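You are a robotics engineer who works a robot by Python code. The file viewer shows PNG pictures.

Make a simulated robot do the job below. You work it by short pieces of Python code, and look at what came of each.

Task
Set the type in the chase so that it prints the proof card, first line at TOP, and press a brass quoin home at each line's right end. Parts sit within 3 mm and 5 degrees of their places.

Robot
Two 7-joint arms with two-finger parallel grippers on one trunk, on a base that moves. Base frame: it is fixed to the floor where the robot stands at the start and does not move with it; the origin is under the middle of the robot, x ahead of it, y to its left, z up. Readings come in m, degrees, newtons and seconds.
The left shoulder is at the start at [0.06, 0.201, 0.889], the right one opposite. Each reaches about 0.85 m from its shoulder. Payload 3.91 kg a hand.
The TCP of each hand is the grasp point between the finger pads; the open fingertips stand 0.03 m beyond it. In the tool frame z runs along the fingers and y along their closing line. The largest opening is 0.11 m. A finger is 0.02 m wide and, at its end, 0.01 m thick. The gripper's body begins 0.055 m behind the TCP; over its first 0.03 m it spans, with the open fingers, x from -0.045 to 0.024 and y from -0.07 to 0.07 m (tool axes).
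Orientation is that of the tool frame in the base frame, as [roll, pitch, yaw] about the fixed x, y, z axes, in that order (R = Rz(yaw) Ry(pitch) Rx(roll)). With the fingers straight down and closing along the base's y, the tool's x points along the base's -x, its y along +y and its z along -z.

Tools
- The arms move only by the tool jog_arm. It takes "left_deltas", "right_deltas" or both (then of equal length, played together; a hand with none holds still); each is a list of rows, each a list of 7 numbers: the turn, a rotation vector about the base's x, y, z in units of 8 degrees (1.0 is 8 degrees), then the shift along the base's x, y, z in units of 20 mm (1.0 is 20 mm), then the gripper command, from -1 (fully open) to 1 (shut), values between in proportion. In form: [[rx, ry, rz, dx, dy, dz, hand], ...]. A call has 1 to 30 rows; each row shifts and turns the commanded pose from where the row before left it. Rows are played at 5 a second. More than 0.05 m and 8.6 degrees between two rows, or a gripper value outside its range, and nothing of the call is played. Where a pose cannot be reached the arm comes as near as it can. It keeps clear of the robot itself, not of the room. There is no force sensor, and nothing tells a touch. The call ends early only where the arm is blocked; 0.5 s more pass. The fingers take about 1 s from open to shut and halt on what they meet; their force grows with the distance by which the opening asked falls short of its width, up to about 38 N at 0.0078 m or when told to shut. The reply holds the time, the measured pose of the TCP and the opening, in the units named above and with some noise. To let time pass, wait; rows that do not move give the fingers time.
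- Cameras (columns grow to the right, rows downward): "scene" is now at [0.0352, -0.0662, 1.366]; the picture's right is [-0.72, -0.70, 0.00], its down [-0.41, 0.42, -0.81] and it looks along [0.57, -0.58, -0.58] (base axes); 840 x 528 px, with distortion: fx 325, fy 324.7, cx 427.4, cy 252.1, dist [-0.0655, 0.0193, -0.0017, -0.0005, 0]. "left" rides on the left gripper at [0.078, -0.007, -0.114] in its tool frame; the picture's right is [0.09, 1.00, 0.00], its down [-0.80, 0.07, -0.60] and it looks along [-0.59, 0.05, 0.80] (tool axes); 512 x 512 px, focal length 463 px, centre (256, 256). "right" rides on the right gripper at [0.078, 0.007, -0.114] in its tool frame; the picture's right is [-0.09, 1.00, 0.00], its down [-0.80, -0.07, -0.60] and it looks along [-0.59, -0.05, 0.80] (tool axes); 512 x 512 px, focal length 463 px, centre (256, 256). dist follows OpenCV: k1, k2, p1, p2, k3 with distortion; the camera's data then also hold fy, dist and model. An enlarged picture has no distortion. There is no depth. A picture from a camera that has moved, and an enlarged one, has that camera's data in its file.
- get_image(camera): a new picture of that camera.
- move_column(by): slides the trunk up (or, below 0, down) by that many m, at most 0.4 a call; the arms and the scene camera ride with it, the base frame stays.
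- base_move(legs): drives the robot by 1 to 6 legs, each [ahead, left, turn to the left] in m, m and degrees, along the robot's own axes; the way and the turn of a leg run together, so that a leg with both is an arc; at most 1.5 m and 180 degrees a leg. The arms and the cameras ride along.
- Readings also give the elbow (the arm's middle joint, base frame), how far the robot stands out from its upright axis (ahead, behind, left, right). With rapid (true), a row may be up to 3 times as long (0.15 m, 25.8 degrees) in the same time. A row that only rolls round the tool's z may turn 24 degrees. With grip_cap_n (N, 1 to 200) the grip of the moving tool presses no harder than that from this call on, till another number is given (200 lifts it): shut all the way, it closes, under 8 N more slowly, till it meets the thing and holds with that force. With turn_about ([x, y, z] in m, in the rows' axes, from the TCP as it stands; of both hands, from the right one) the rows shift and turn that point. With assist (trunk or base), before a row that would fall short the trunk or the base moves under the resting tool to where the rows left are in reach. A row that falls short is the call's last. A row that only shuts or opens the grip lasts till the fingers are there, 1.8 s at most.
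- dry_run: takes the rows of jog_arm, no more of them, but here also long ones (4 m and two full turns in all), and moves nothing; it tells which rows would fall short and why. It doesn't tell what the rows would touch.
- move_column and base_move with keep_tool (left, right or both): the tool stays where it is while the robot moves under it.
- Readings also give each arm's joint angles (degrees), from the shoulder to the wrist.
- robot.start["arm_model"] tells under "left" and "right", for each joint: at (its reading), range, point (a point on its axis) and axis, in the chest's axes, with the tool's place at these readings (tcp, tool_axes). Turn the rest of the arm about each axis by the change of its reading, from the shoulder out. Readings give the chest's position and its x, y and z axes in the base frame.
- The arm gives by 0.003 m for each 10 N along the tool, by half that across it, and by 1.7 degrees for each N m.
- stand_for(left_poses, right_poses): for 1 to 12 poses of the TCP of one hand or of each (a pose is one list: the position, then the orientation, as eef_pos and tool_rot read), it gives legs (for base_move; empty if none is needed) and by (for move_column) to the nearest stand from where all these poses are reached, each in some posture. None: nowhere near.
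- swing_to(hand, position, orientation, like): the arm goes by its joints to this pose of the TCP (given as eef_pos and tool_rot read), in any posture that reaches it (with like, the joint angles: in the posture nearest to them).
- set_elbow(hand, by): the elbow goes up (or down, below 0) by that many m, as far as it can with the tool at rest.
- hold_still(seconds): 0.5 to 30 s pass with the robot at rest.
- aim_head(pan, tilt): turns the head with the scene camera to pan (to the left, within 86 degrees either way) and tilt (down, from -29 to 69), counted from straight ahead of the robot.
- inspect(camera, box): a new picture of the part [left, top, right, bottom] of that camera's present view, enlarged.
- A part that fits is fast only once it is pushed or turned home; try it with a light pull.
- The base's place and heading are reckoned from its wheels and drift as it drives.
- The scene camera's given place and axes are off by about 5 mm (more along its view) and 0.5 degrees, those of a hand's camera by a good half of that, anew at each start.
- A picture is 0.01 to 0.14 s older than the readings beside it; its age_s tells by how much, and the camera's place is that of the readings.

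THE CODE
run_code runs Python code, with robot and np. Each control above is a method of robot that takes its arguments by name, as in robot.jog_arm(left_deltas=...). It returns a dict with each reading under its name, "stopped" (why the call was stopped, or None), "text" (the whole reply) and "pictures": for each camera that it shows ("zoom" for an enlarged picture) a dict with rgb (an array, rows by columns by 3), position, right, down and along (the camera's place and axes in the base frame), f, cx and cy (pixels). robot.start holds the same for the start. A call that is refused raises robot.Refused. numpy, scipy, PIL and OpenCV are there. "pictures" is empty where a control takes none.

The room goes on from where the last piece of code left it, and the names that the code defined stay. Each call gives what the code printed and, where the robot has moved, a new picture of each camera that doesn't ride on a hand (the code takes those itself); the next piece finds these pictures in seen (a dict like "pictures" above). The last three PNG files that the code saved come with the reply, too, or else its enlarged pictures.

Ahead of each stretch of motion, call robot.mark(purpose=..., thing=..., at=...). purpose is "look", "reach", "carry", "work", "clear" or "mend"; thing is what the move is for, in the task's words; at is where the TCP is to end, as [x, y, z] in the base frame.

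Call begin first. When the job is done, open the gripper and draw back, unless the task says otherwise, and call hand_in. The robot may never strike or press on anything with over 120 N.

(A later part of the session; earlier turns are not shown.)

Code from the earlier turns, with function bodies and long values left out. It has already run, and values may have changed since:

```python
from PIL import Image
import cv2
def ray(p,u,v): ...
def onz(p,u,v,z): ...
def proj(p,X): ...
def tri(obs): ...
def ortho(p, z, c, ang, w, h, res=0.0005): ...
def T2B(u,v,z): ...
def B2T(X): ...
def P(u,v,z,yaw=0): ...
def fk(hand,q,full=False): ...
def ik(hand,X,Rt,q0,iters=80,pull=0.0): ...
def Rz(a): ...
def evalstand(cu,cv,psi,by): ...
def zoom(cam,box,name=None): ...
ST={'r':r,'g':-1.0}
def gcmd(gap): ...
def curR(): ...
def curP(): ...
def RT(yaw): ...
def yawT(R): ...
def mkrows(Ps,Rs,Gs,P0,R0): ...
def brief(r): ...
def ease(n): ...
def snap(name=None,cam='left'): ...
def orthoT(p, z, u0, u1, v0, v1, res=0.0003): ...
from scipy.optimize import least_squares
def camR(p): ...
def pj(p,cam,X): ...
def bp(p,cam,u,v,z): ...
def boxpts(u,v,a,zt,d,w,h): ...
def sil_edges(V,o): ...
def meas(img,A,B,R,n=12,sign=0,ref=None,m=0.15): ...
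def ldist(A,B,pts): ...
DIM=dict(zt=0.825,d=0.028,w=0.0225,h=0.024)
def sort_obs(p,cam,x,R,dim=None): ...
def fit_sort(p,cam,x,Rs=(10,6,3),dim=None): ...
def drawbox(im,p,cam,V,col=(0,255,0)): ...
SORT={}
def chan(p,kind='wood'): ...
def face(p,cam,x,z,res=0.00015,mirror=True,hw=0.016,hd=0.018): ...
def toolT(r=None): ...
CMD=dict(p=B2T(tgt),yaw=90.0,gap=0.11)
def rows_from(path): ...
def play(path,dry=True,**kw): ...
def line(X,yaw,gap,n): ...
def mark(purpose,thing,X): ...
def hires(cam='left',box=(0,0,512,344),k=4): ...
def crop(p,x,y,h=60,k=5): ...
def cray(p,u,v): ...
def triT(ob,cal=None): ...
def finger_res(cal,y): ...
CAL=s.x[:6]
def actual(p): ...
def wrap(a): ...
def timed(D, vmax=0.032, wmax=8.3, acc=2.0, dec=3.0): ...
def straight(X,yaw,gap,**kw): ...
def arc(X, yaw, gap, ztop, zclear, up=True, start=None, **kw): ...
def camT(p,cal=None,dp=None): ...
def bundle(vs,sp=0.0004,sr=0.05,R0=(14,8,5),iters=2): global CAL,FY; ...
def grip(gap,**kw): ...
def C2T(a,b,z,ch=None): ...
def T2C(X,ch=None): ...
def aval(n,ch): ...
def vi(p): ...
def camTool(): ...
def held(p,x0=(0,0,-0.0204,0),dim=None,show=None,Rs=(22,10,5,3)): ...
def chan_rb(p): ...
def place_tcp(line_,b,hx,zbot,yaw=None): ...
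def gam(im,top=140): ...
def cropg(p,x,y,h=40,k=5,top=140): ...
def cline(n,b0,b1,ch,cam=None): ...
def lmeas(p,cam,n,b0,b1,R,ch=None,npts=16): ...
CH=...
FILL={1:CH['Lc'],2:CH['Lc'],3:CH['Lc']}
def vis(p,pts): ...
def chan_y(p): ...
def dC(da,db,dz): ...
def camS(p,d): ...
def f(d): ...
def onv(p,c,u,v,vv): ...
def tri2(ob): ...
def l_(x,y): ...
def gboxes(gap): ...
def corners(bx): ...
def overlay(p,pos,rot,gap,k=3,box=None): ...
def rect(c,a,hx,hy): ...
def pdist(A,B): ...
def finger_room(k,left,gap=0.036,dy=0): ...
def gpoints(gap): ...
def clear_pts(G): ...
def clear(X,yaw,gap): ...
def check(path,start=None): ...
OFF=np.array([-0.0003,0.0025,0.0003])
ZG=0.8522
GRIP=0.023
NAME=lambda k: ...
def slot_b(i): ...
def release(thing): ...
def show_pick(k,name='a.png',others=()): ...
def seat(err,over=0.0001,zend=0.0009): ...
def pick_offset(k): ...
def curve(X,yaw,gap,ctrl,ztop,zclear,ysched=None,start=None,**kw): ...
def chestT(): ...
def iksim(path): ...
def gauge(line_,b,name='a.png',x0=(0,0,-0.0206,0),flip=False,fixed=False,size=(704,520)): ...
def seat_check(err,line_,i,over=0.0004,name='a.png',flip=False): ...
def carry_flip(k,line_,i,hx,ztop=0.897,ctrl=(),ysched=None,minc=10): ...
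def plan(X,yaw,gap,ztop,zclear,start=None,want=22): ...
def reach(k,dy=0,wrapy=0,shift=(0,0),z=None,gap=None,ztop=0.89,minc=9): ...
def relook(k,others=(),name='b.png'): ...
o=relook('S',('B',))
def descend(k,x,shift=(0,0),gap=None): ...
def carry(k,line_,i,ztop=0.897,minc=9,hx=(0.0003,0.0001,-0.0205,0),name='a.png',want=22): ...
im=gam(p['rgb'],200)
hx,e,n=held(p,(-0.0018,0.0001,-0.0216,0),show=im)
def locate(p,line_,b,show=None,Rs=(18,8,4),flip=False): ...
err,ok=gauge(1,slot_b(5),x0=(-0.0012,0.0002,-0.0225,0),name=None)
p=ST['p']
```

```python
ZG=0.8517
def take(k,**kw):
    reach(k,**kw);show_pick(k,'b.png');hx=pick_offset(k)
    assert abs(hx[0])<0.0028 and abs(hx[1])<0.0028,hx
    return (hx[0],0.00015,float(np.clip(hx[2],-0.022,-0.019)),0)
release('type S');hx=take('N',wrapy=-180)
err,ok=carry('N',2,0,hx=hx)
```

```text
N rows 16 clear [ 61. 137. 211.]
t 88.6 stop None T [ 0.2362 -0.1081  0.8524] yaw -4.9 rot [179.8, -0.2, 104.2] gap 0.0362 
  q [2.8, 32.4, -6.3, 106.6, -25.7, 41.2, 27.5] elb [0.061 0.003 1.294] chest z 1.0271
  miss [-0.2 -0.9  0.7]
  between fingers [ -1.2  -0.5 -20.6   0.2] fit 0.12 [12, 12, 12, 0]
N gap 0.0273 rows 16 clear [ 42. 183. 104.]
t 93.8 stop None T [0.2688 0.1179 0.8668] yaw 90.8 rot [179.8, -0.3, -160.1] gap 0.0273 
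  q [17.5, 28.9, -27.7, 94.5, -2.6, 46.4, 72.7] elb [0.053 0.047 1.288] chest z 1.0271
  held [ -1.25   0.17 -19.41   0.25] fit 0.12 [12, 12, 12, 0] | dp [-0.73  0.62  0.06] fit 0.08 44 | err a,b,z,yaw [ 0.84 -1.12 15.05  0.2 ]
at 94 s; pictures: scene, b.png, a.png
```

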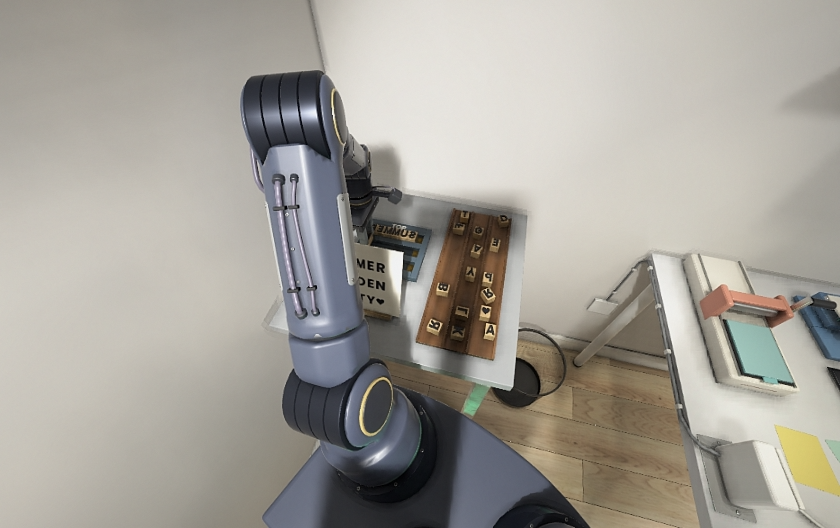

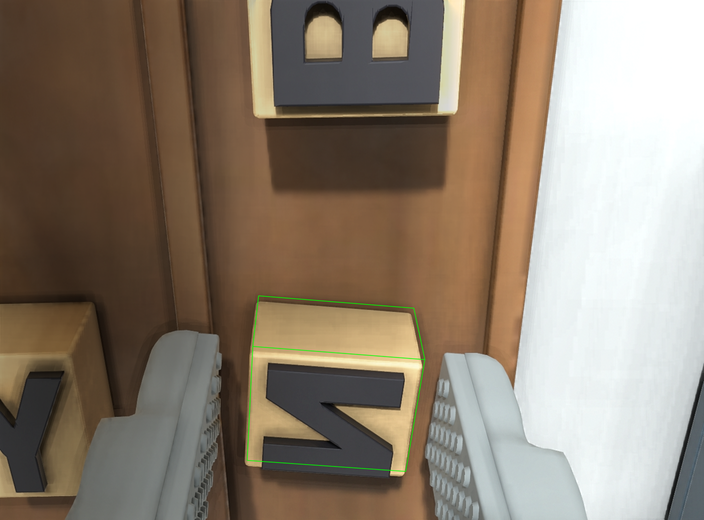

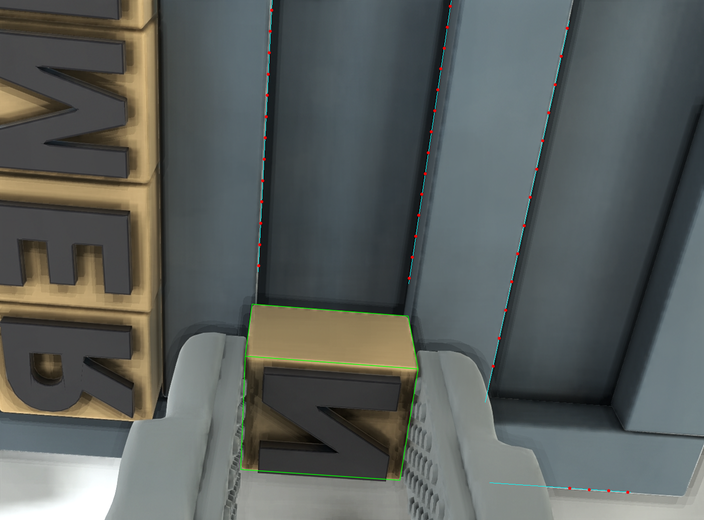

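```python
def held(p,x0=(0,0,-0.0204,0),dim=None,show=None,Rs=(22,10,5,3),sz=0.00012):
    dm=dim or DIM;cam=camTool();x=np.array(x0,float)
    def V_(y): return boxpts(y[0],y[1],y[3],y[2],dm['w'],dm['d'],dm['h'])
    def segs(y):
        V=V_(y);return [(V[4],V[7]),(V[4],V[4]+(V[0]-V[4])*0.62),(V[7],V[7]+(V[3]-V[7])*0.62)]
    for R in Rs:
        M=[];ctr=pj(p,cam,V_(x).mean(0))[0]
        for A,B in segs(x):
            Pp=pj(p,cam,[A,B]);M.append(meas(chan_rb(p),Pp[0],Pp[1],R,n=12,sign=1,ref=ctr,m=0.12))
        def f(y):
            o=[]
            for (A,B),pts in zip(segs(y),M):
                Pp=pj(p,cam,[A,B]);o.append(ldist(Pp[0],Pp[1],pts))
            return np.concatenate(o+[np.full(8,(y[2]-x0[2])/sz/4),[y[3]/0.7]])
        s=least_squares(f,x,loss='soft_l1',f_scale=max(1.0,R/4),x_scale=[1e-3,1e-3,1e-3,1]);x=s.x
    if show is not None: drawbox(show,p,cam,V_(x))
    return x,float(np.median(np.abs(s.fun[:-9]))),[len(m) for m in M]
err,ok=gauge(2,slot_b(0),x0=hx,name=None);assert ok
e=seat_check(err,2,0,over=0.0002,name='c.png');assert abs(e[0])<0.001 and e[2]<0.003 and abs(e[1])<0.002
release('type N');hx=take('E2')
err,ok=carry('E2',2,1,hx=hx)
```

```text
held [ -1.55   0.12 -20.13   0.44] fit 0.54 [12, 12, 12] | dp [-0.73  0.62  0.06] fit 0.08 44 | err a,b,z,yaw [ 0.78 -0.83 14.33  0.39]
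  held [ -1.55   0.12 -20.13   0.44] fit 0.00 [12] | dp [0.91 0.   1.63] fit 0.12 36 | err a,b,z,yaw [-0.21 -2.04  0.19  0.33]
Traceback (most recent call last):
  File "code56", line 20, in <module>
    e=seat_check(err,2,0,over=0.0002,name='c.png');assert abs(e[0])<0.001 and e[2]<0.003 and abs(e[1])<0.002
                                                          ^^^^^^^^^^^^^^^^^^^^^^^^^^^^^^^^^^^^^^^^^^^^^^^^^^
AssertionError
at 95 s; pictures: scene, c.png
```

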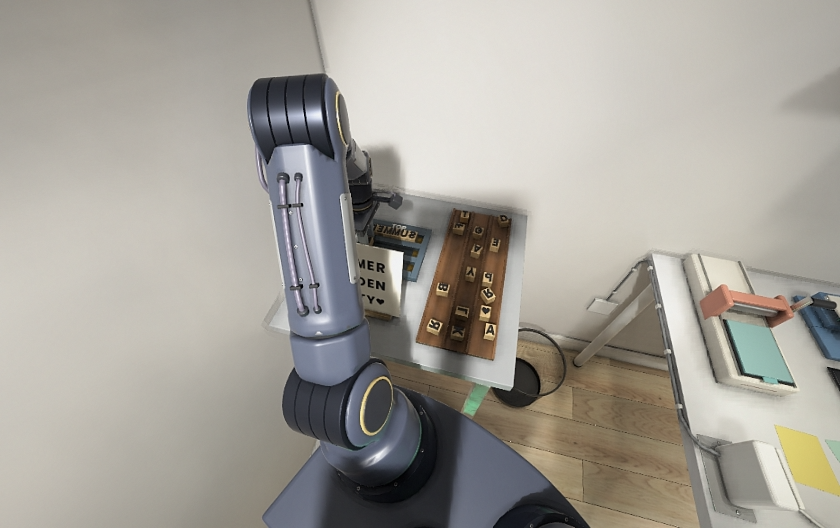

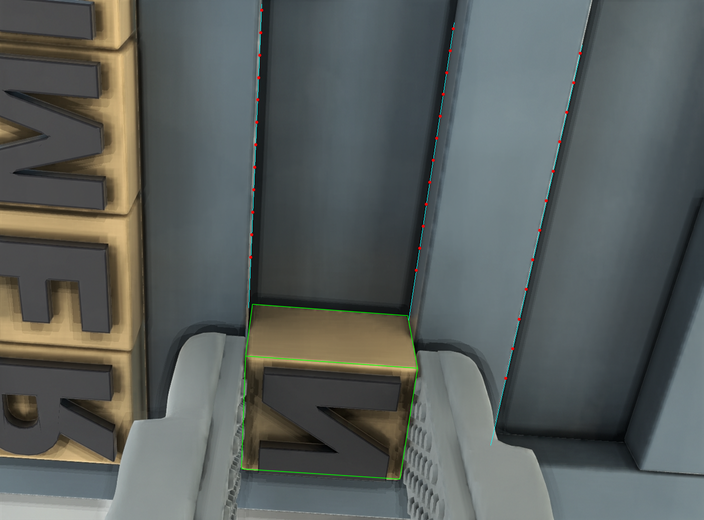

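```python
p=ST['p'];c=camT(p,CAL,ST['dp'])
q=pj(p,c,[C2T(aval('3n',CH),CH['Lc'],CH['zf']),C2T(aval('3n',CH),CH['Lc'],CH['zr'])]);print(q,ST['r']['left_tool_rot'],toolT()[0]-CMD['p'])
Image.fromarray(cropg(p,1260,910,70,5,top=200)).save('a.png')
```

```text
[[1244.9374  891.8009]
 [1273.7699  948.149 ]] [179.7, -0.3, -160.1] [-0.0004  0.0013 -0.0014]
at 95 s; pictures: a.png
```

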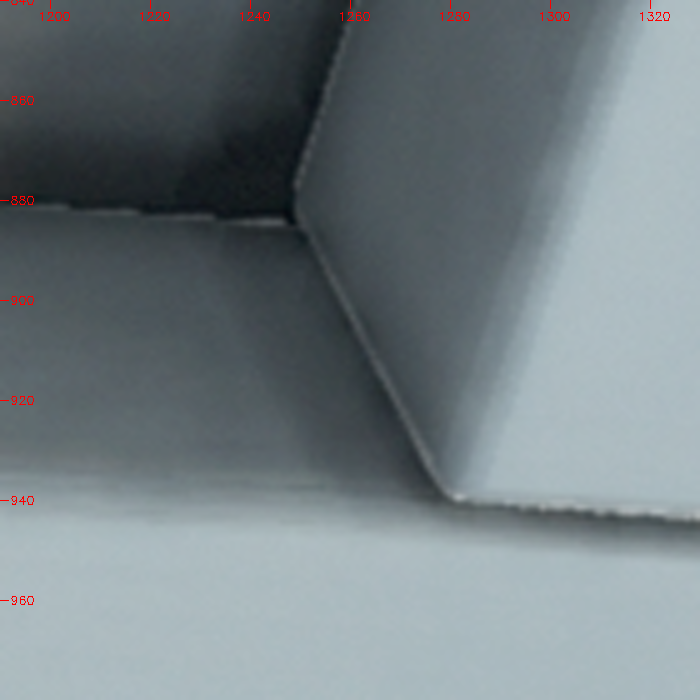

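```python
def carry(k,line_,i,ztop=0.897,minc=9,hx=(0.0003,0.0001,-0.0205,0),name='a.png',want=22,back=0.0033):
    b=slot_b(i);X,yw=place_tcp(line_,b-(back if i else 0.0025),np.array(hx),CH['zr']+0.0035)
    path,c=plan(X-OFF,yw,GRIP,ztop,(0.880,0.884),start=(CMD['p'],CMD['yaw'],GRIP),want=want)
    assert c.min()>=minc,c
    mark('reach',NAME(k),CMD['p']+OFF);r=grip(GRIP)
    print(k,'gap',r['left_finger_gap'],'rows',len(path),'clear',c)
    assert 0.0255<r['left_finger_gap']<0.0285,r['left_finger_gap']
    mark('carry',NAME(k)+' to line %d'%line_,X-[0,0,0.0135]);r=play(path);brief(r)
    return gauge(line_,b,x0=hx,name=name)
release('type N');hx=take('E2')
err,ok=carry('E2',2,1,hx=hx,back=0.0036)
```

```text
E2 rows 15 clear [ 69. 109. 103.]
t 99.9 stop None T [ 0.3462 -0.2047  0.8529] yaw 86.3 rot [-179.9, -0.1, -164.6] gap 0.0359 
  q [-12.2, 53.1, -22.4, 74.0, -2.8, 54.4, 107.3] elb [ 0.106 -0.11   1.236] chest z 1.0276
  miss [-0.1 -0.2  1.2]
  between fingers [ -0.4   0.4 -20.6   0.1] fit 0.68 [12, 12, 12]
E2 gap 0.0271 rows 14 clear [ 69. 109. 127.]
t 104.2 stop None T [0.2679 0.095  0.8665] yaw 91.0 rot [179.9, -0.1, -159.9] gap 0.0271 
  q [14.4, 28.8, -27.7, 96.5, -3.8, 45.3, 76.6] elb [0.052 0.043 1.293] chest z 1.0279
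  held [  0.03   0.1  -20.38   0.09] fit 0.31 [12, 12, 12] | dp [-0.16 -0.    0.47] fit 0.06 37 | err a,b,z,yaw [ 0.11 -3.92 14.18  0.07]
at 104 s; pictures: scene, b.png, a.png
```

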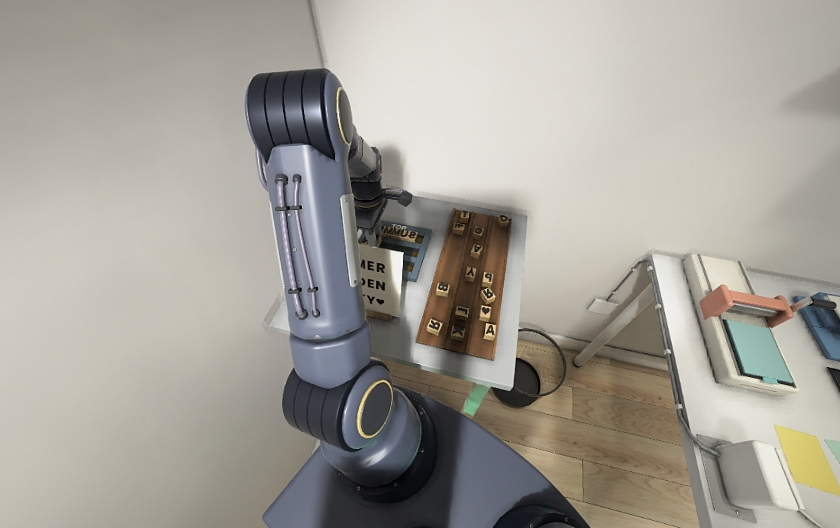

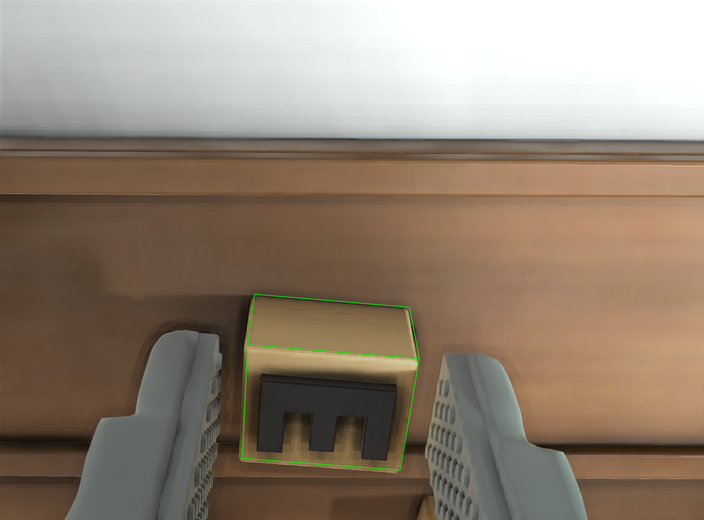

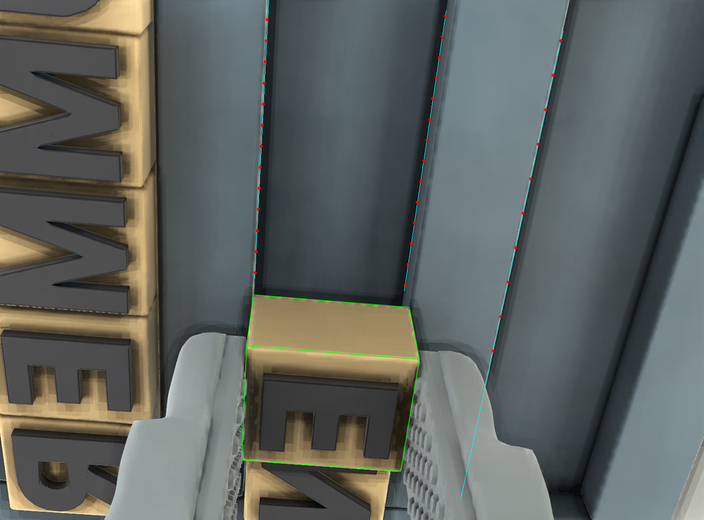

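```python
def done(err,ok,line_,i,thing,over=0.0006,flip=False):
    assert ok
    e=seat_check(err,line_,i,over=over,name='c.png',flip=flip)
    assert abs(e[0])<0.001 and e[2]<0.0035 and abs(e[1])<0.0025,e
    release(thing)
done(err,ok,2,1,'type E')
hx=take('D',dy=-3)
```

```text
held [  0.03   0.1  -20.38   0.09] fit 0.00 [12] | dp [-0.32 -0.   -0.29] fit 0.11 34 | err a,b,z,yaw [0.37 0.29 0.13 0.02]
D rows 24 clear [ 69.  12. 122.]
t 111.4 stop None T [ 0.4408 -0.2155  0.8518] yaw -72.0 rot [180.0, -0.1, 37.1] gap 0.036 
  q [5.0, 67.6, 7.9, 39.0, -28.6, 74.6, -45.1] elb [ 0.173 -0.081  1.141] chest z 1.0269
  miss [ 0.5 -0.1  0.1]
  between fingers [ -0.7   0.5 -20.2   3.2] fit 0.15 [12, 12, 12]
at 111 s; pictures: scene, c.png, b.png
```

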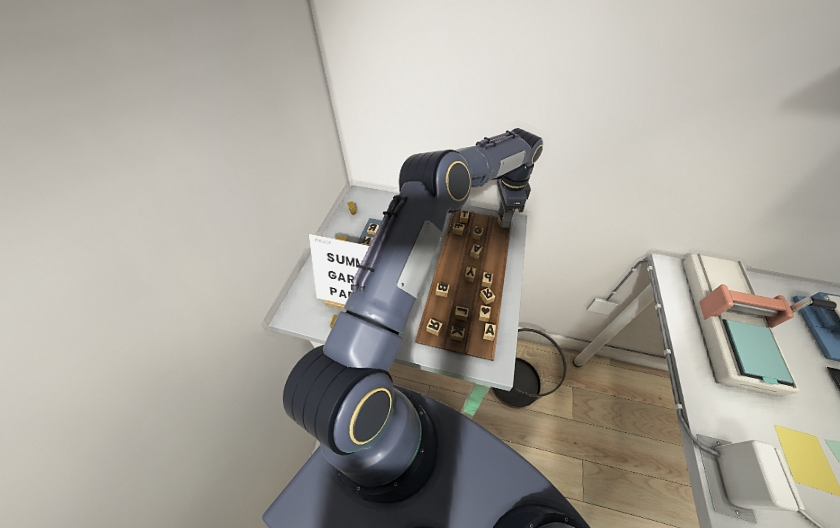

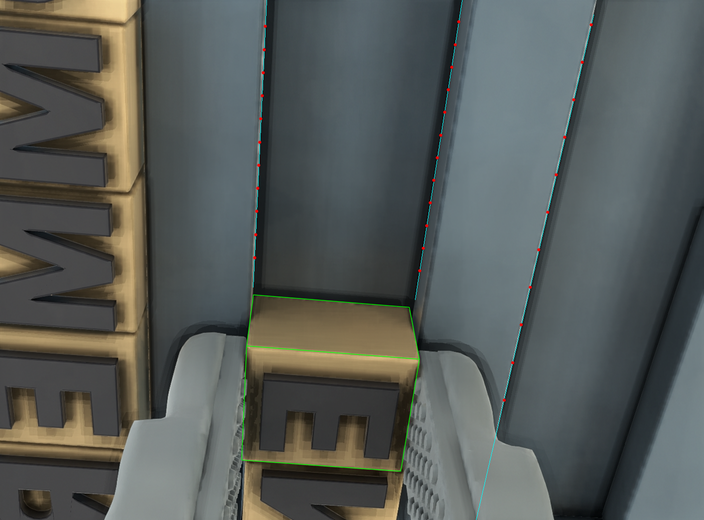

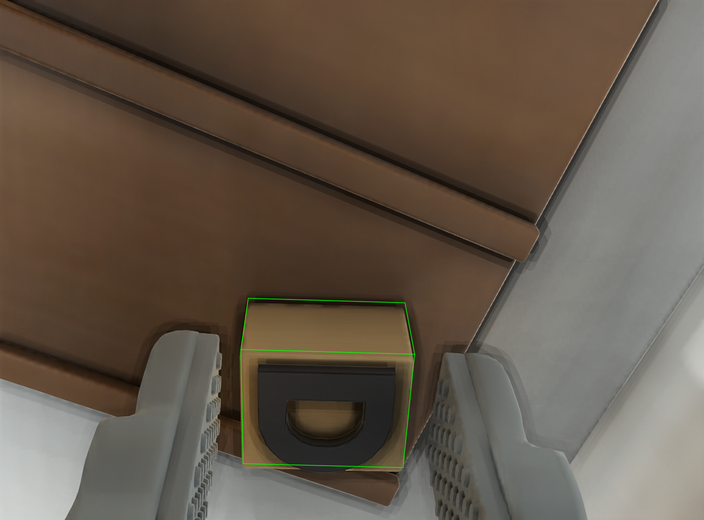

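```python
err,ok=carry('D',2,2,hx=hx)
```

```text
D gap 0.0271 rows 24 clear [ 69.  12. 149.]
t 117.5 stop None T [0.2685 0.073  0.8671] yaw 90.6 rot [179.7, 0.0, -160.3] gap 0.0271 
  q [11.2, 28.9, -27.9, 97.7, -4.7, 45.0, 79.9] elb [0.05  0.034 1.296] chest z 1.0273
  held [ -0.17   0.1  -20.03  -0.39] fit 0.19 [12, 12, 12] | dp [-0.19 -0.    0.24] fit 0.08 37 | err a,b,z,yaw [ 0.09 -3.69 14.91 -0.72]
at 117 s; pictures: scene, a.png
```

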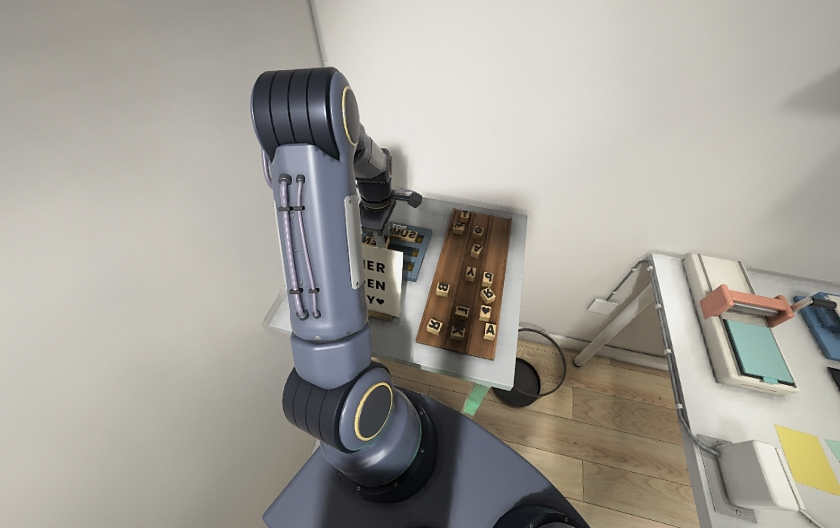

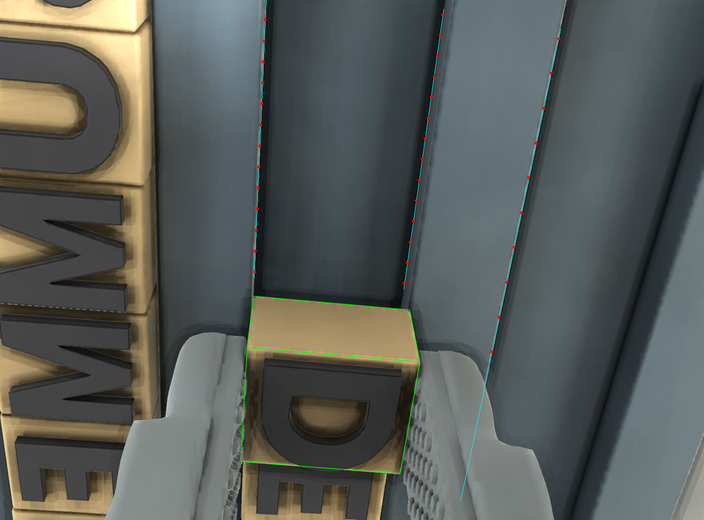

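```python
done(err,ok,2,2,'type D')
reach('R3',z=0.868);o=relook('R3',('K',))
```

```text
held [ -0.17   0.1  -20.03  -0.39] fit 0.00 [12] | dp [-0.36 -0.    0.32] fit 0.08 35 | err a,b,z,yaw [-0.11  1.09 -0.01  0.22]
best -3.0 (np.float64(0.09899494936611666), np.float64(-0.09899494936611665)) lin
R3 rows 16 clear [ 19. 183. 144.]
t 123.1 stop None T [ 0.0789 -0.109   0.8695] yaw -9.3 rot [179.9, -0.4, 99.8] gap 0.0362 
  q [-9.5, 16.4, -8.2, 136.6, -34.4, 32.9, 43.3] elb [-0.023  0.024  1.339] chest z 1.0273
  miss [-0.7  0.3  1.5]
  R3 [ 1.6  0.1 -0.5] fit 0.43
  K [ 0.8 -0.3 -0.2] fit 0.23
at 123 s; pictures: scene, c.png, b.png
```

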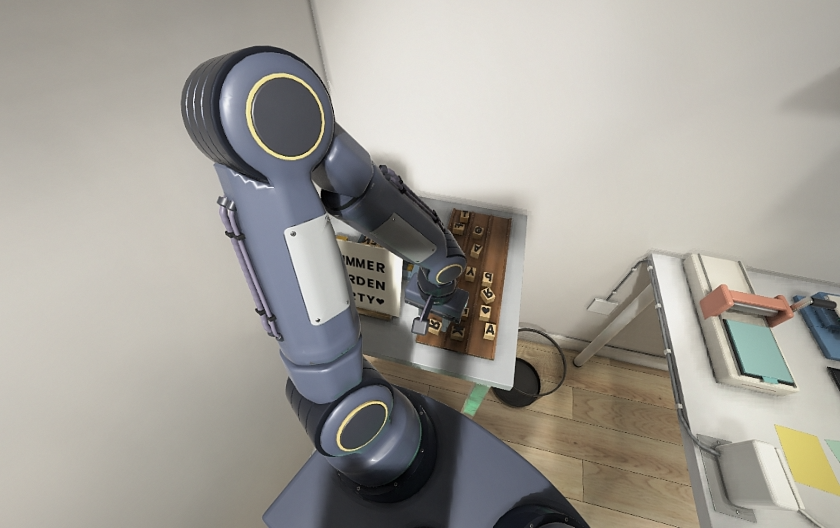

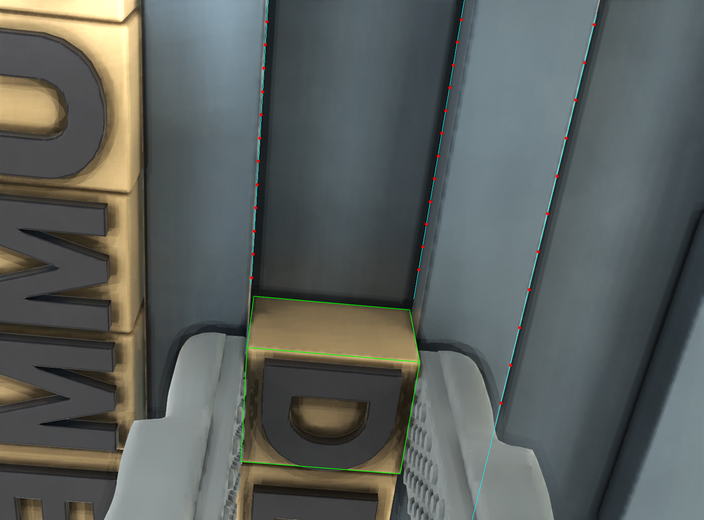

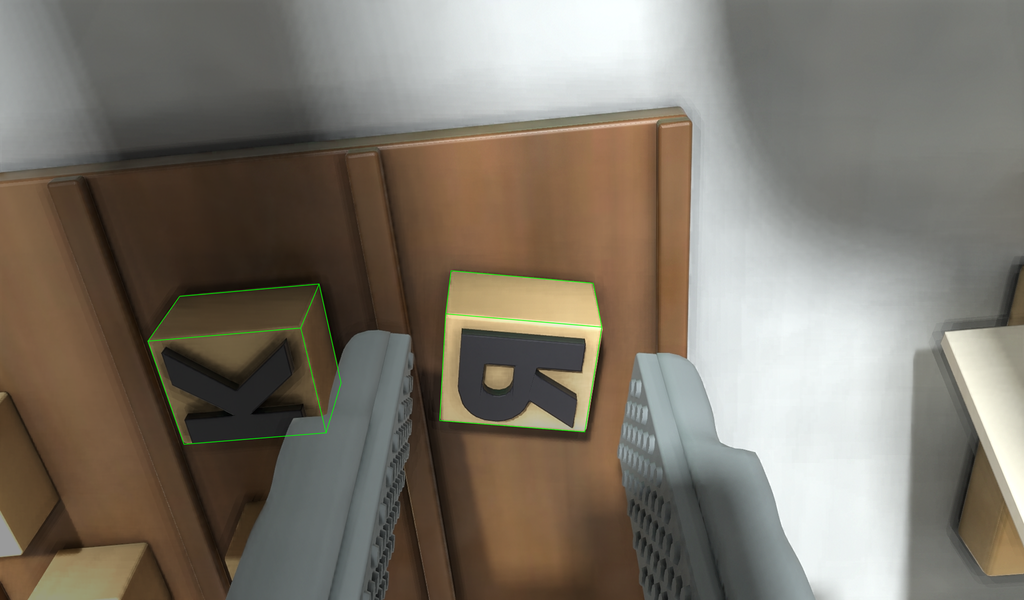

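```python
def descend(k,x,shift=(0,0),gap=None):
    X=np.r_[x[:2]+Rz(x[2])[:2,:2]@np.array(shift),ZG];d=X-toolT()[0];d[2]=0.5*(d[2]+ZG-OFF[2]-CMD['p'][2])
    p=CMD['p'];y=CMD['yaw'];g=gap or CMD['gap']
    r=play([(p+d*[1,1,0.1],y,g),(p+d*[1,1,0.55],y,g),(p+d,y,g)],dry=False);brief(r)
    SORT[k]=x;show_pick(k,'b.png');hx=pick_offset(k)
    return (hx[0],0.00015,float(np.clip(hx[2],-0.022,-0.019)),0),hx
hx,raw=descend('R3',o['R3']);assert abs(raw[0])<0.0028 and abs(raw[1])<0.0028
err,ok=carry('R3',2,3,hx=hx,want=20)
```

```text
t 124.1 stop None T [ 0.0816 -0.1086  0.852 ] yaw -9.2 rot [179.8, -0.4, 99.9] gap 0.0362 
  q [-9.0, 20.2, -9.8, 136.6, -36.8, 28.8, 44.9] elb [-0.003  0.011  1.331] chest z 1.0273
  between fingers [  0.7   0.6 -20.5  -0.4] fit 0.18 [12, 12, 12]
R3 gap 0.027 rows 17 clear [ 25. 183. 169.]
t 128.7 stop None T [0.2699 0.0532 0.8667] yaw 91.0 rot [179.9, 0.1, -159.9] gap 0.027 
  q [9.7, 29.1, -26.1, 98.5, -6.7, 44.5, 84.6] elb [0.051 0.028 1.296] chest z 1.0273
  held [  0.38   0.13 -20.22   0.61] fit 0.38 [12, 12, 12] | dp [0.07 0.   0.19] fit 0.05 38 | err a,b,z,yaw [ 1.59 -1.99 14.27  0.57]
at 129 s; pictures: scene, b.png, a.png
```

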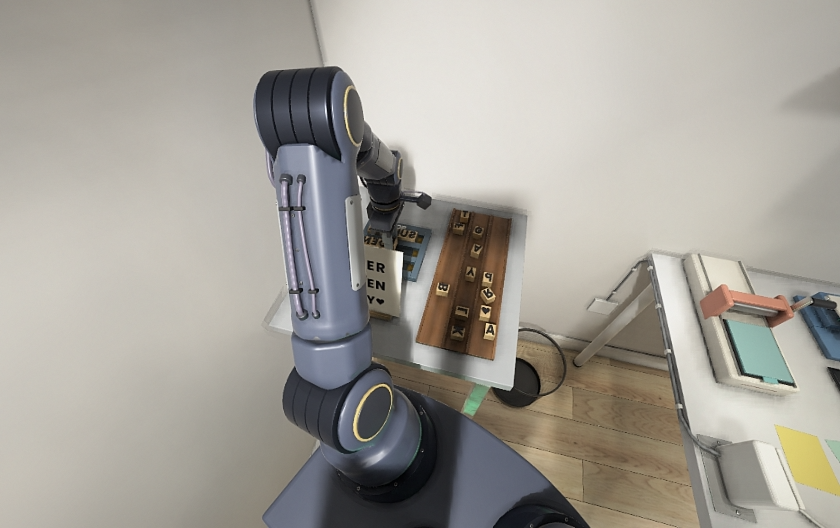

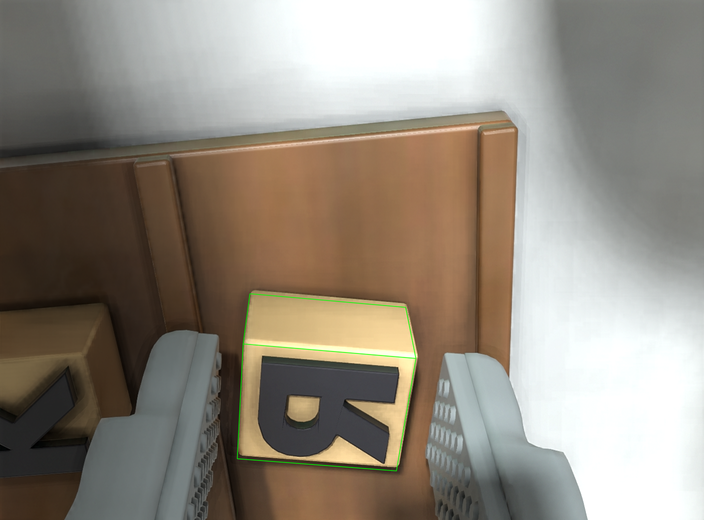

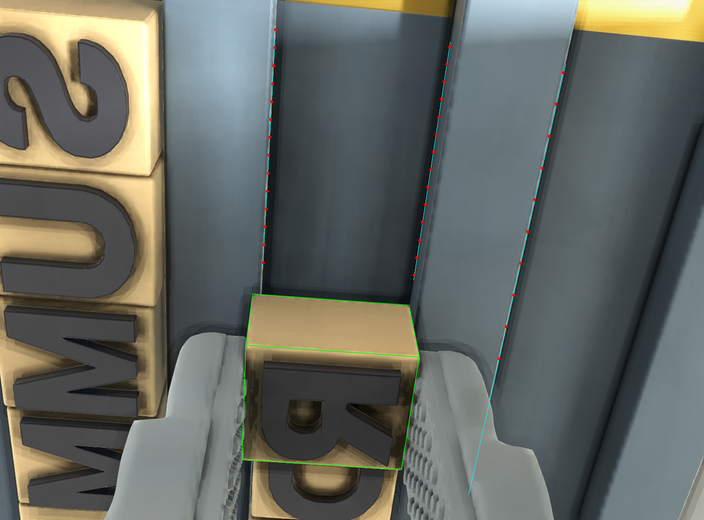

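```python
def done(err,ok,line_,i,thing,over=0.0005,flip=False):
    assert ok
    if abs(err[0])>0.0011:
        assert abs(err[0])<0.003 and err[2]>0.012
        play([(CMD['p']+dC(-err[0],0,0.012-err[2]),CMD['yaw']-err[3],CMD['gap'])],dry=False)
        err,ok=gauge(line_,slot_b(i),x0=tuple(ST['hx']),name=None,flip=flip,fixed=True);assert ok
    e=seat_check(err,line_,i,over=over,name='c.png',flip=flip)
    assert abs(e[0])<0.001 and e[2]<0.0035 and abs(e[1])<0.0025,e
    release(thing)
done(err,ok,2,3,'type R')
def room2(k,x,others,shift,gap):
    out=[]
    for sg in (1,-1):
        c=x[:2]+Rz(x[2])[:2,:2]@(np.array(shift)+[sg*(gap/2+0.005),0]);F=rect(c,x[2],0.005,0.010)
        out.append(min((round(pdist(F,rect(y[:2],y[2],0.014,0.011))*1000,1),j) for j,y in others.items()))
    return out
for sh in [(-0.002,0),(-0.002,-0.002),(-0.002,-0.003),(-0.0015,-0.004),(-0.001,-0.005)]: print(sh,room2('A2',SORT['A2'],{'H':SORT['H']},sh,0.036))
reach('A2',z=0.868,shift=(-0.002,-0.003));o=relook('A2',('H',))
```

```text
held [  0.38   0.13 -20.22   0.61] fit 0.00 [12] | dp [ 0.71  0.   -0.37] fit 0.10 38 | err a,b,z,yaw [ 0.07 -1.02 12.71  0.06]
  held [  0.38   0.13 -20.22   0.61] fit 0.00 [12] | dp [ 1.07  0.   -0.23] fit 0.16 36 | err a,b,z,yaw [-0.2  -0.5   0.05  0.09]
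(-0.002, 0) [(1.6, 'H'), (47.6, 'H')]
(-0.002, -0.002) [(1.6, 'H'), (47.6, 'H')]
(-0.002, -0.003) [(1.6, 'H'), (47.6, 'H')]
(-0.0015, -0.004) [(1.1, 'H'), (47.1, 'H')]
(-0.001, -0.005) [(0.6, 'H'), (46.6, 'H')]
A2 rows 15 clear [ 28. 185. 168.]
t 134.9 stop None T [ 0.0986 -0.2308  0.8686] yaw 92.0 rot [-179.9, 0.4, -158.9] gap 0.036 
  q [-39.5, 33.5, -23.7, 121.9, -11.4, 34.0, 141.5] elb [-0.016 -0.101  1.332] chest z 1.027
  miss [-0.3 -1.1  0.6]
  A2 [ 0.  -0.8 -0.1] fit 0.12
  H [-0.1 -0.8  0.1] fit 0.44
at 135 s; pictures: scene, c.png, b.png
```

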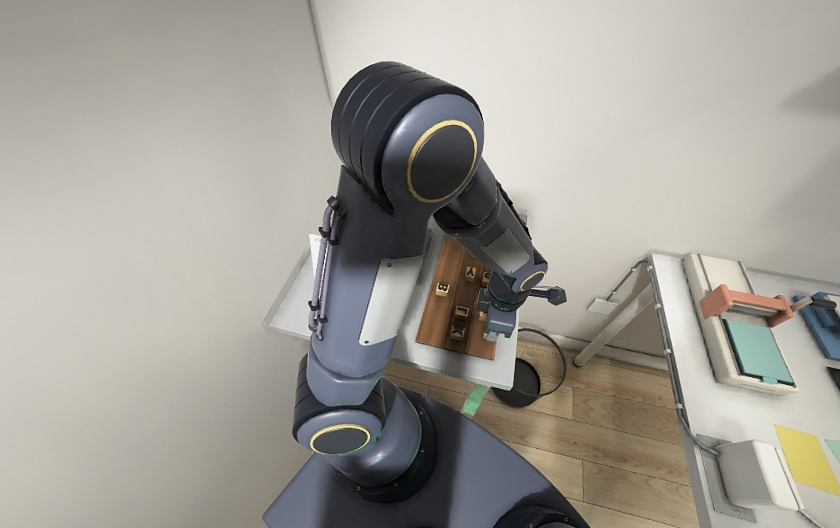

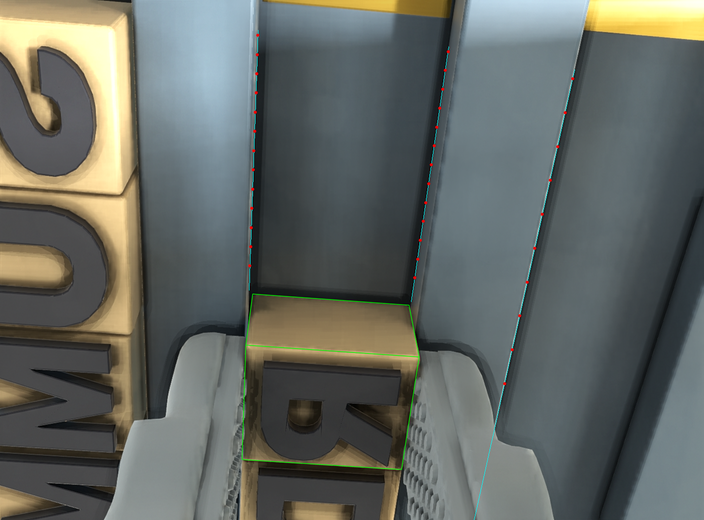

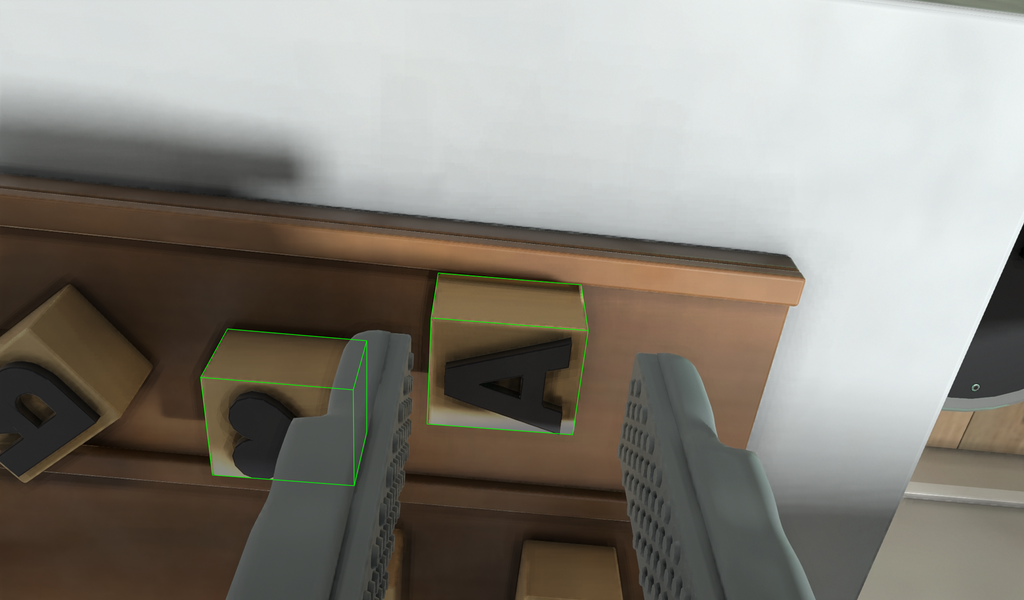

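```python
hx,raw=descend('A2',o['A2'],shift=(-0.002,-0.001));assert abs(raw[0])<0.0035 and abs(raw[1])<0.0036
err,ok=carry('A2',2,4,hx=hx)
```

```text
t 135.9 stop None T [ 0.099  -0.2286  0.853 ] yaw 92.0 rot [-179.9, 0.4, -158.9] gap 0.036 
  q [-38.2, 36.3, -23.5, 122.5, -11.1, 30.5, 140.9] elb [-0.007 -0.111  1.325] chest z 1.027
  between fingers [ -2.    2.2 -20.7   0.1] fit 0.58 [12, 12, 12]
A2 gap 0.027 rows 14 clear [ 24. 183. 194.]
t 140.0 stop None T [0.2706 0.0284 0.8679] yaw 91.0 rot [179.9, 0.1, -159.9] gap 0.027 
  q [5.0, 29.9, -28.0, 99.5, -5.8, 43.9, 87.2] elb [0.051 0.012 1.299] chest z 1.0268
  held [ -0.49   0.09 -20.61   0.34] fit 0.10 [12, 12, 12] | dp [-0.34 -0.19  0.01] fit 0.14 65 | err a,b,z,yaw [ 1.43 -4.18 14.9   0.32]
at 140 s; pictures: scene, b.png, a.png
```

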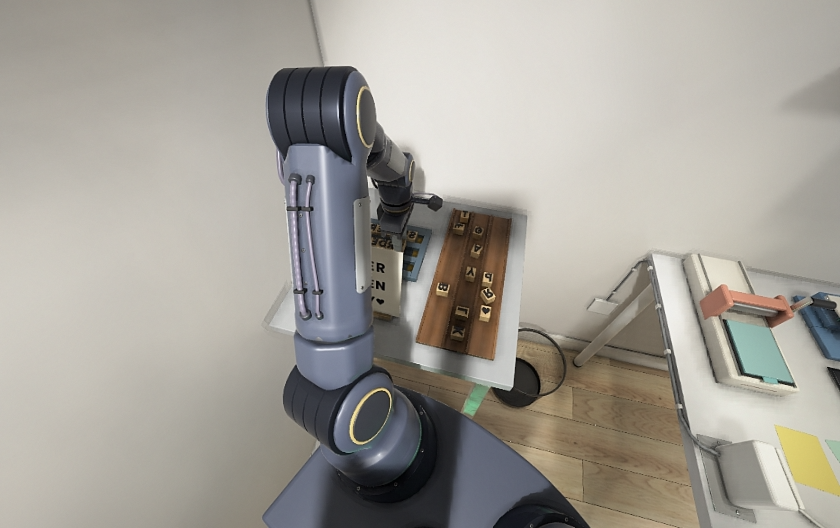

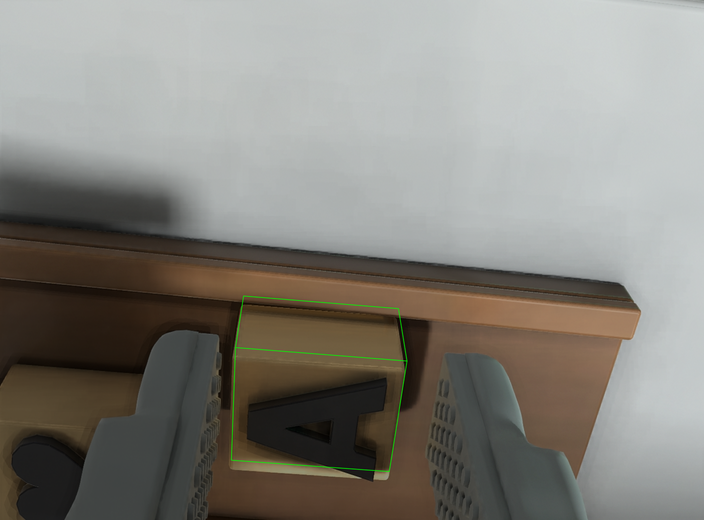

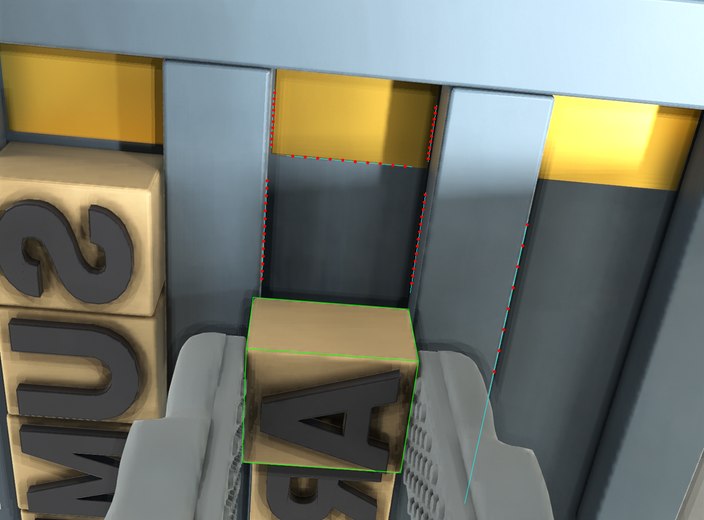

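```python
def carry(k,line_,i,ztop=0.897,minc=9,hx=(0.0003,0.0001,-0.0205,0),name='a.png',want=22,back=0.0031):
    b=slot_b(i);X,yw=place_tcp(line_,b-(back if i else 0.0025),np.array(hx),CH['zr']+0.003)
    if CMD['p'][0]<X[0]-0.02: X=X+dC(-0.0011,0,0)
    path,c=plan(X-OFF,yw,GRIP,ztop,(0.880,0.884),start=(CMD['p'],CMD['yaw'],GRIP),want=want)
    assert c.min()>=minc,c
    mark('reach',NAME(k),CMD['p']+OFF);r=grip(GRIP)
    print(k,'gap',r['left_finger_gap'],'rows',len(path),'clear',c)
    assert 0.0255<r['left_finger_gap']<0.0285,r['left_finger_gap']
    mark('carry',NAME(k)+' to line %d'%line_,X-[0,0,0.0135]);r=play(path);brief(r)
    return gauge(line_,b,x0=hx,name=name)
done(err,ok,2,4,'type A')
hx=take('G',wrapy=-360)
err,ok=carry('G',2,5,hx=hx)
```

```text
held [ -0.49   0.09 -20.61   0.34] fit 0.00 [12] | dp [ 0.76 -0.79 -0.28] fit 0.23 61 | err a,b,z,yaw [-0.44 -4.45 11.32 -0.13]
  held [ -0.49   0.09 -20.61   0.34] fit 0.00 [12] | dp [ 0.51 -0.17  0.85] fit 0.17 62 | err a,b,z,yaw [-0.3  -0.53  1.24 -0.17]
G rows 27 clear [ 67.  76. 189.]
t 148.6 stop None T [ 0.3757 -0.1531  0.8546] yaw -99.5 rot [-180.0, 0.0, 9.6] gap 0.0364 
  q [14.4, 51.6, 14.6, 69.5, -35.7, 62.7, -66.2] elb [0.145 0.003 1.199] chest z 1.0268
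  miss [-0.8  1.6  2.9]
  between fingers [ -2.2  -1.1 -22.7   0.4] fit 0.44 [12, 12, 12]
G gap 0.027 rows 27 clear [ 69.  76. 216.]
t 155.4 stop None T [0.2693 0.0077 0.8696] yaw 90.8 rot [179.7, -0.1, -160.1] gap 0.027 
  q [3.7, 30.0, -26.2, 100.0, -7.3, 44.2, 90.8] elb [0.05  0.009 1.299] chest z 1.0272
  held [ -1.28   0.22 -21.96   0.39] fit 0.14 [12, 12, 12] | dp [0.37 0.54 0.13] fit 0.22 34 | err a,b,z,yaw [ 0.52 -1.55 15.37  0.16]
at 155 s; pictures: scene, c.png, b.png, a.png
```

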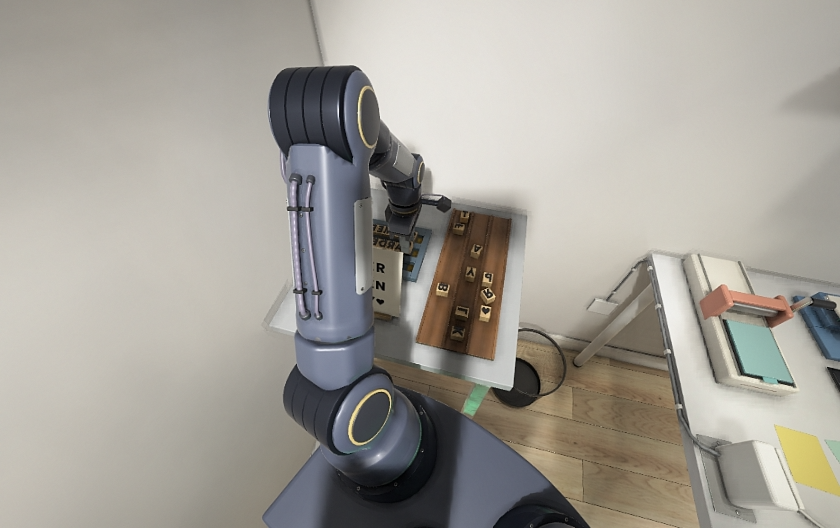

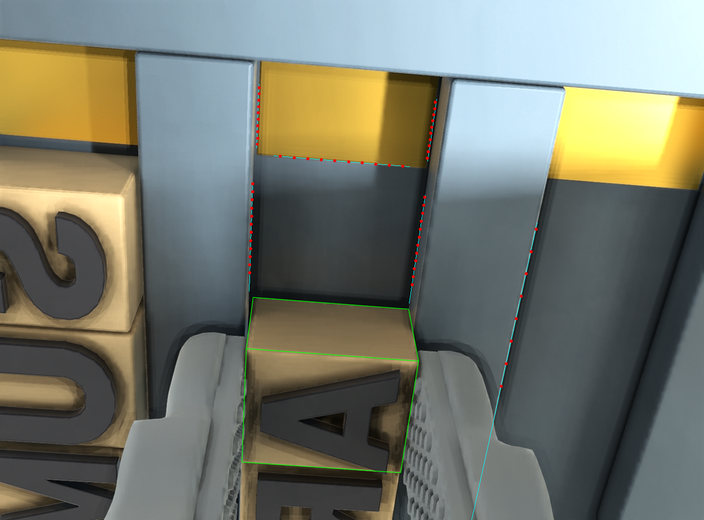

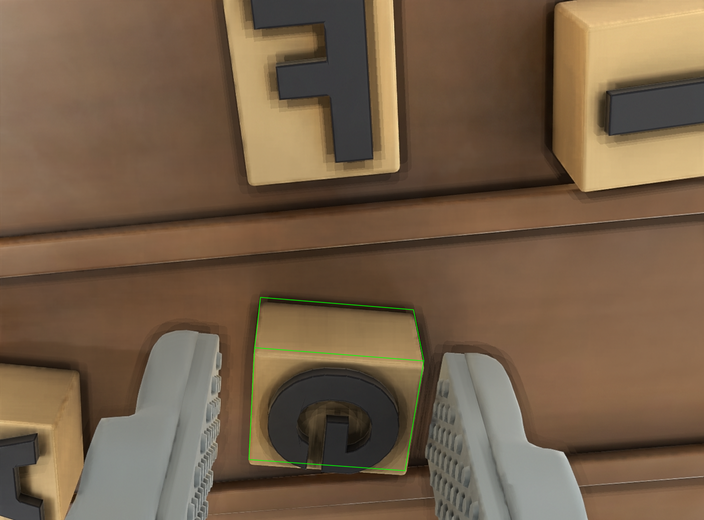

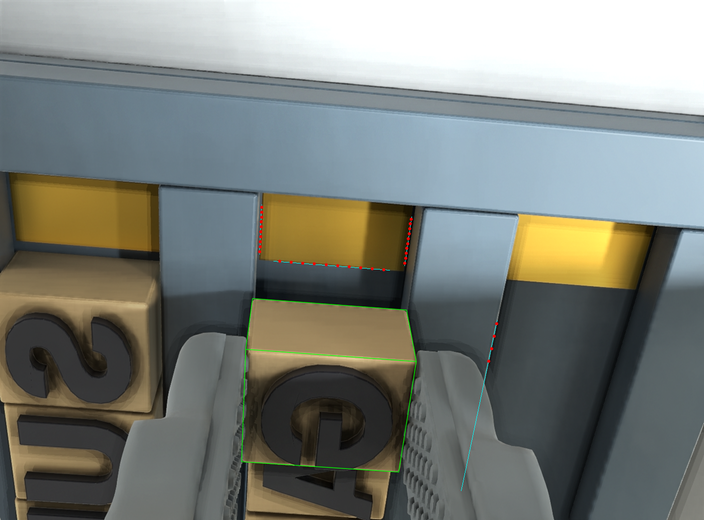

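```python
def upd(w=0.6,dp=True):
    global OFF
    now=toolT()[0]+(ST['dp'][:3] if dp else 0)-CMD['p'];OFF=OFF*(1-w)+now*w;print('  offset now',(now*1e3).round(1),'->',(OFF*1e3).round(1))
upd(0.7)
def done(err,ok,line_,i,thing,over=0.0005,flip=False):
    assert ok
    if abs(err[0])>0.0011:
        assert abs(err[0])<0.003 and err[2]>0.012
        play([(CMD['p']+dC(-err[0],0,0.012-err[2]),CMD['yaw']-err[3],CMD['gap'])],dry=False)
        err,ok=gauge(line_,slot_b(i),x0=tuple(ST['hx']),name=None,flip=flip,fixed=True);assert ok
    e=seat_check(err,line_,i,over=over,name='c.png',flip=flip)
    assert abs(e[0])<0.001 and e[2]<0.0035 and abs(e[1])<0.0025,e
    upd(0.5);release(thing)
done(err,ok,2,5,'type G',over=0.0003)
for sh in [(-0.001,0),(-0.002,0),(-0.002,-0.001),(-0.002,0.001)]: print(sh,room2('H',SORT['H'],{'R2':SORT['R2']},sh,0.036))
reach('H',z=0.868,shift=(-0.0015,0));o=relook('H',('R2',))
```

```text
offset now [0.3 5.  2.7] -> [0.1 4.3 2. ]
  held [ -1.28   0.22 -21.96   0.39] fit 0.00 [12] | dp [0.13 0.   0.63] fit 0.33 22 | err a,b,z,yaw [ 0.39 -1.25 -0.13  0.05]
  offset now [0.7 3.6 1.9] -> [0.4 3.9 1.9]
(-0.001, 0) [(2.3, 'R2'), (48.3, 'R2')]
(-0.002, 0) [(3.3, 'R2'), (49.3, 'R2')]
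(-0.002, -0.001) [(3.3, 'R2'), (49.3, 'R2')]
(-0.002, 0.001) [(3.3, 'R2'), (49.3, 'R2')]
H rows 12 clear [ 28. 183. 213.]
t 160.4 stop None T [ 0.1398 -0.2104  0.8663] yaw 91.2 rot [179.7, -0.2, -159.7] gap 0.0362 
  q [-33.0, 33.9, -24.9, 117.4, -10.0, 35.9, 131.9] elb [ 0.002 -0.089  1.328] chest z 1.0274
  miss [-0.6 -0.7 -1.7]
  H [ 0.2 -1.  -0.1] fit 0.36
  R2 [-0.1 -0.9  0.3] fit 0.63
at 160 s; pictures: scene, c.png, b.png
```

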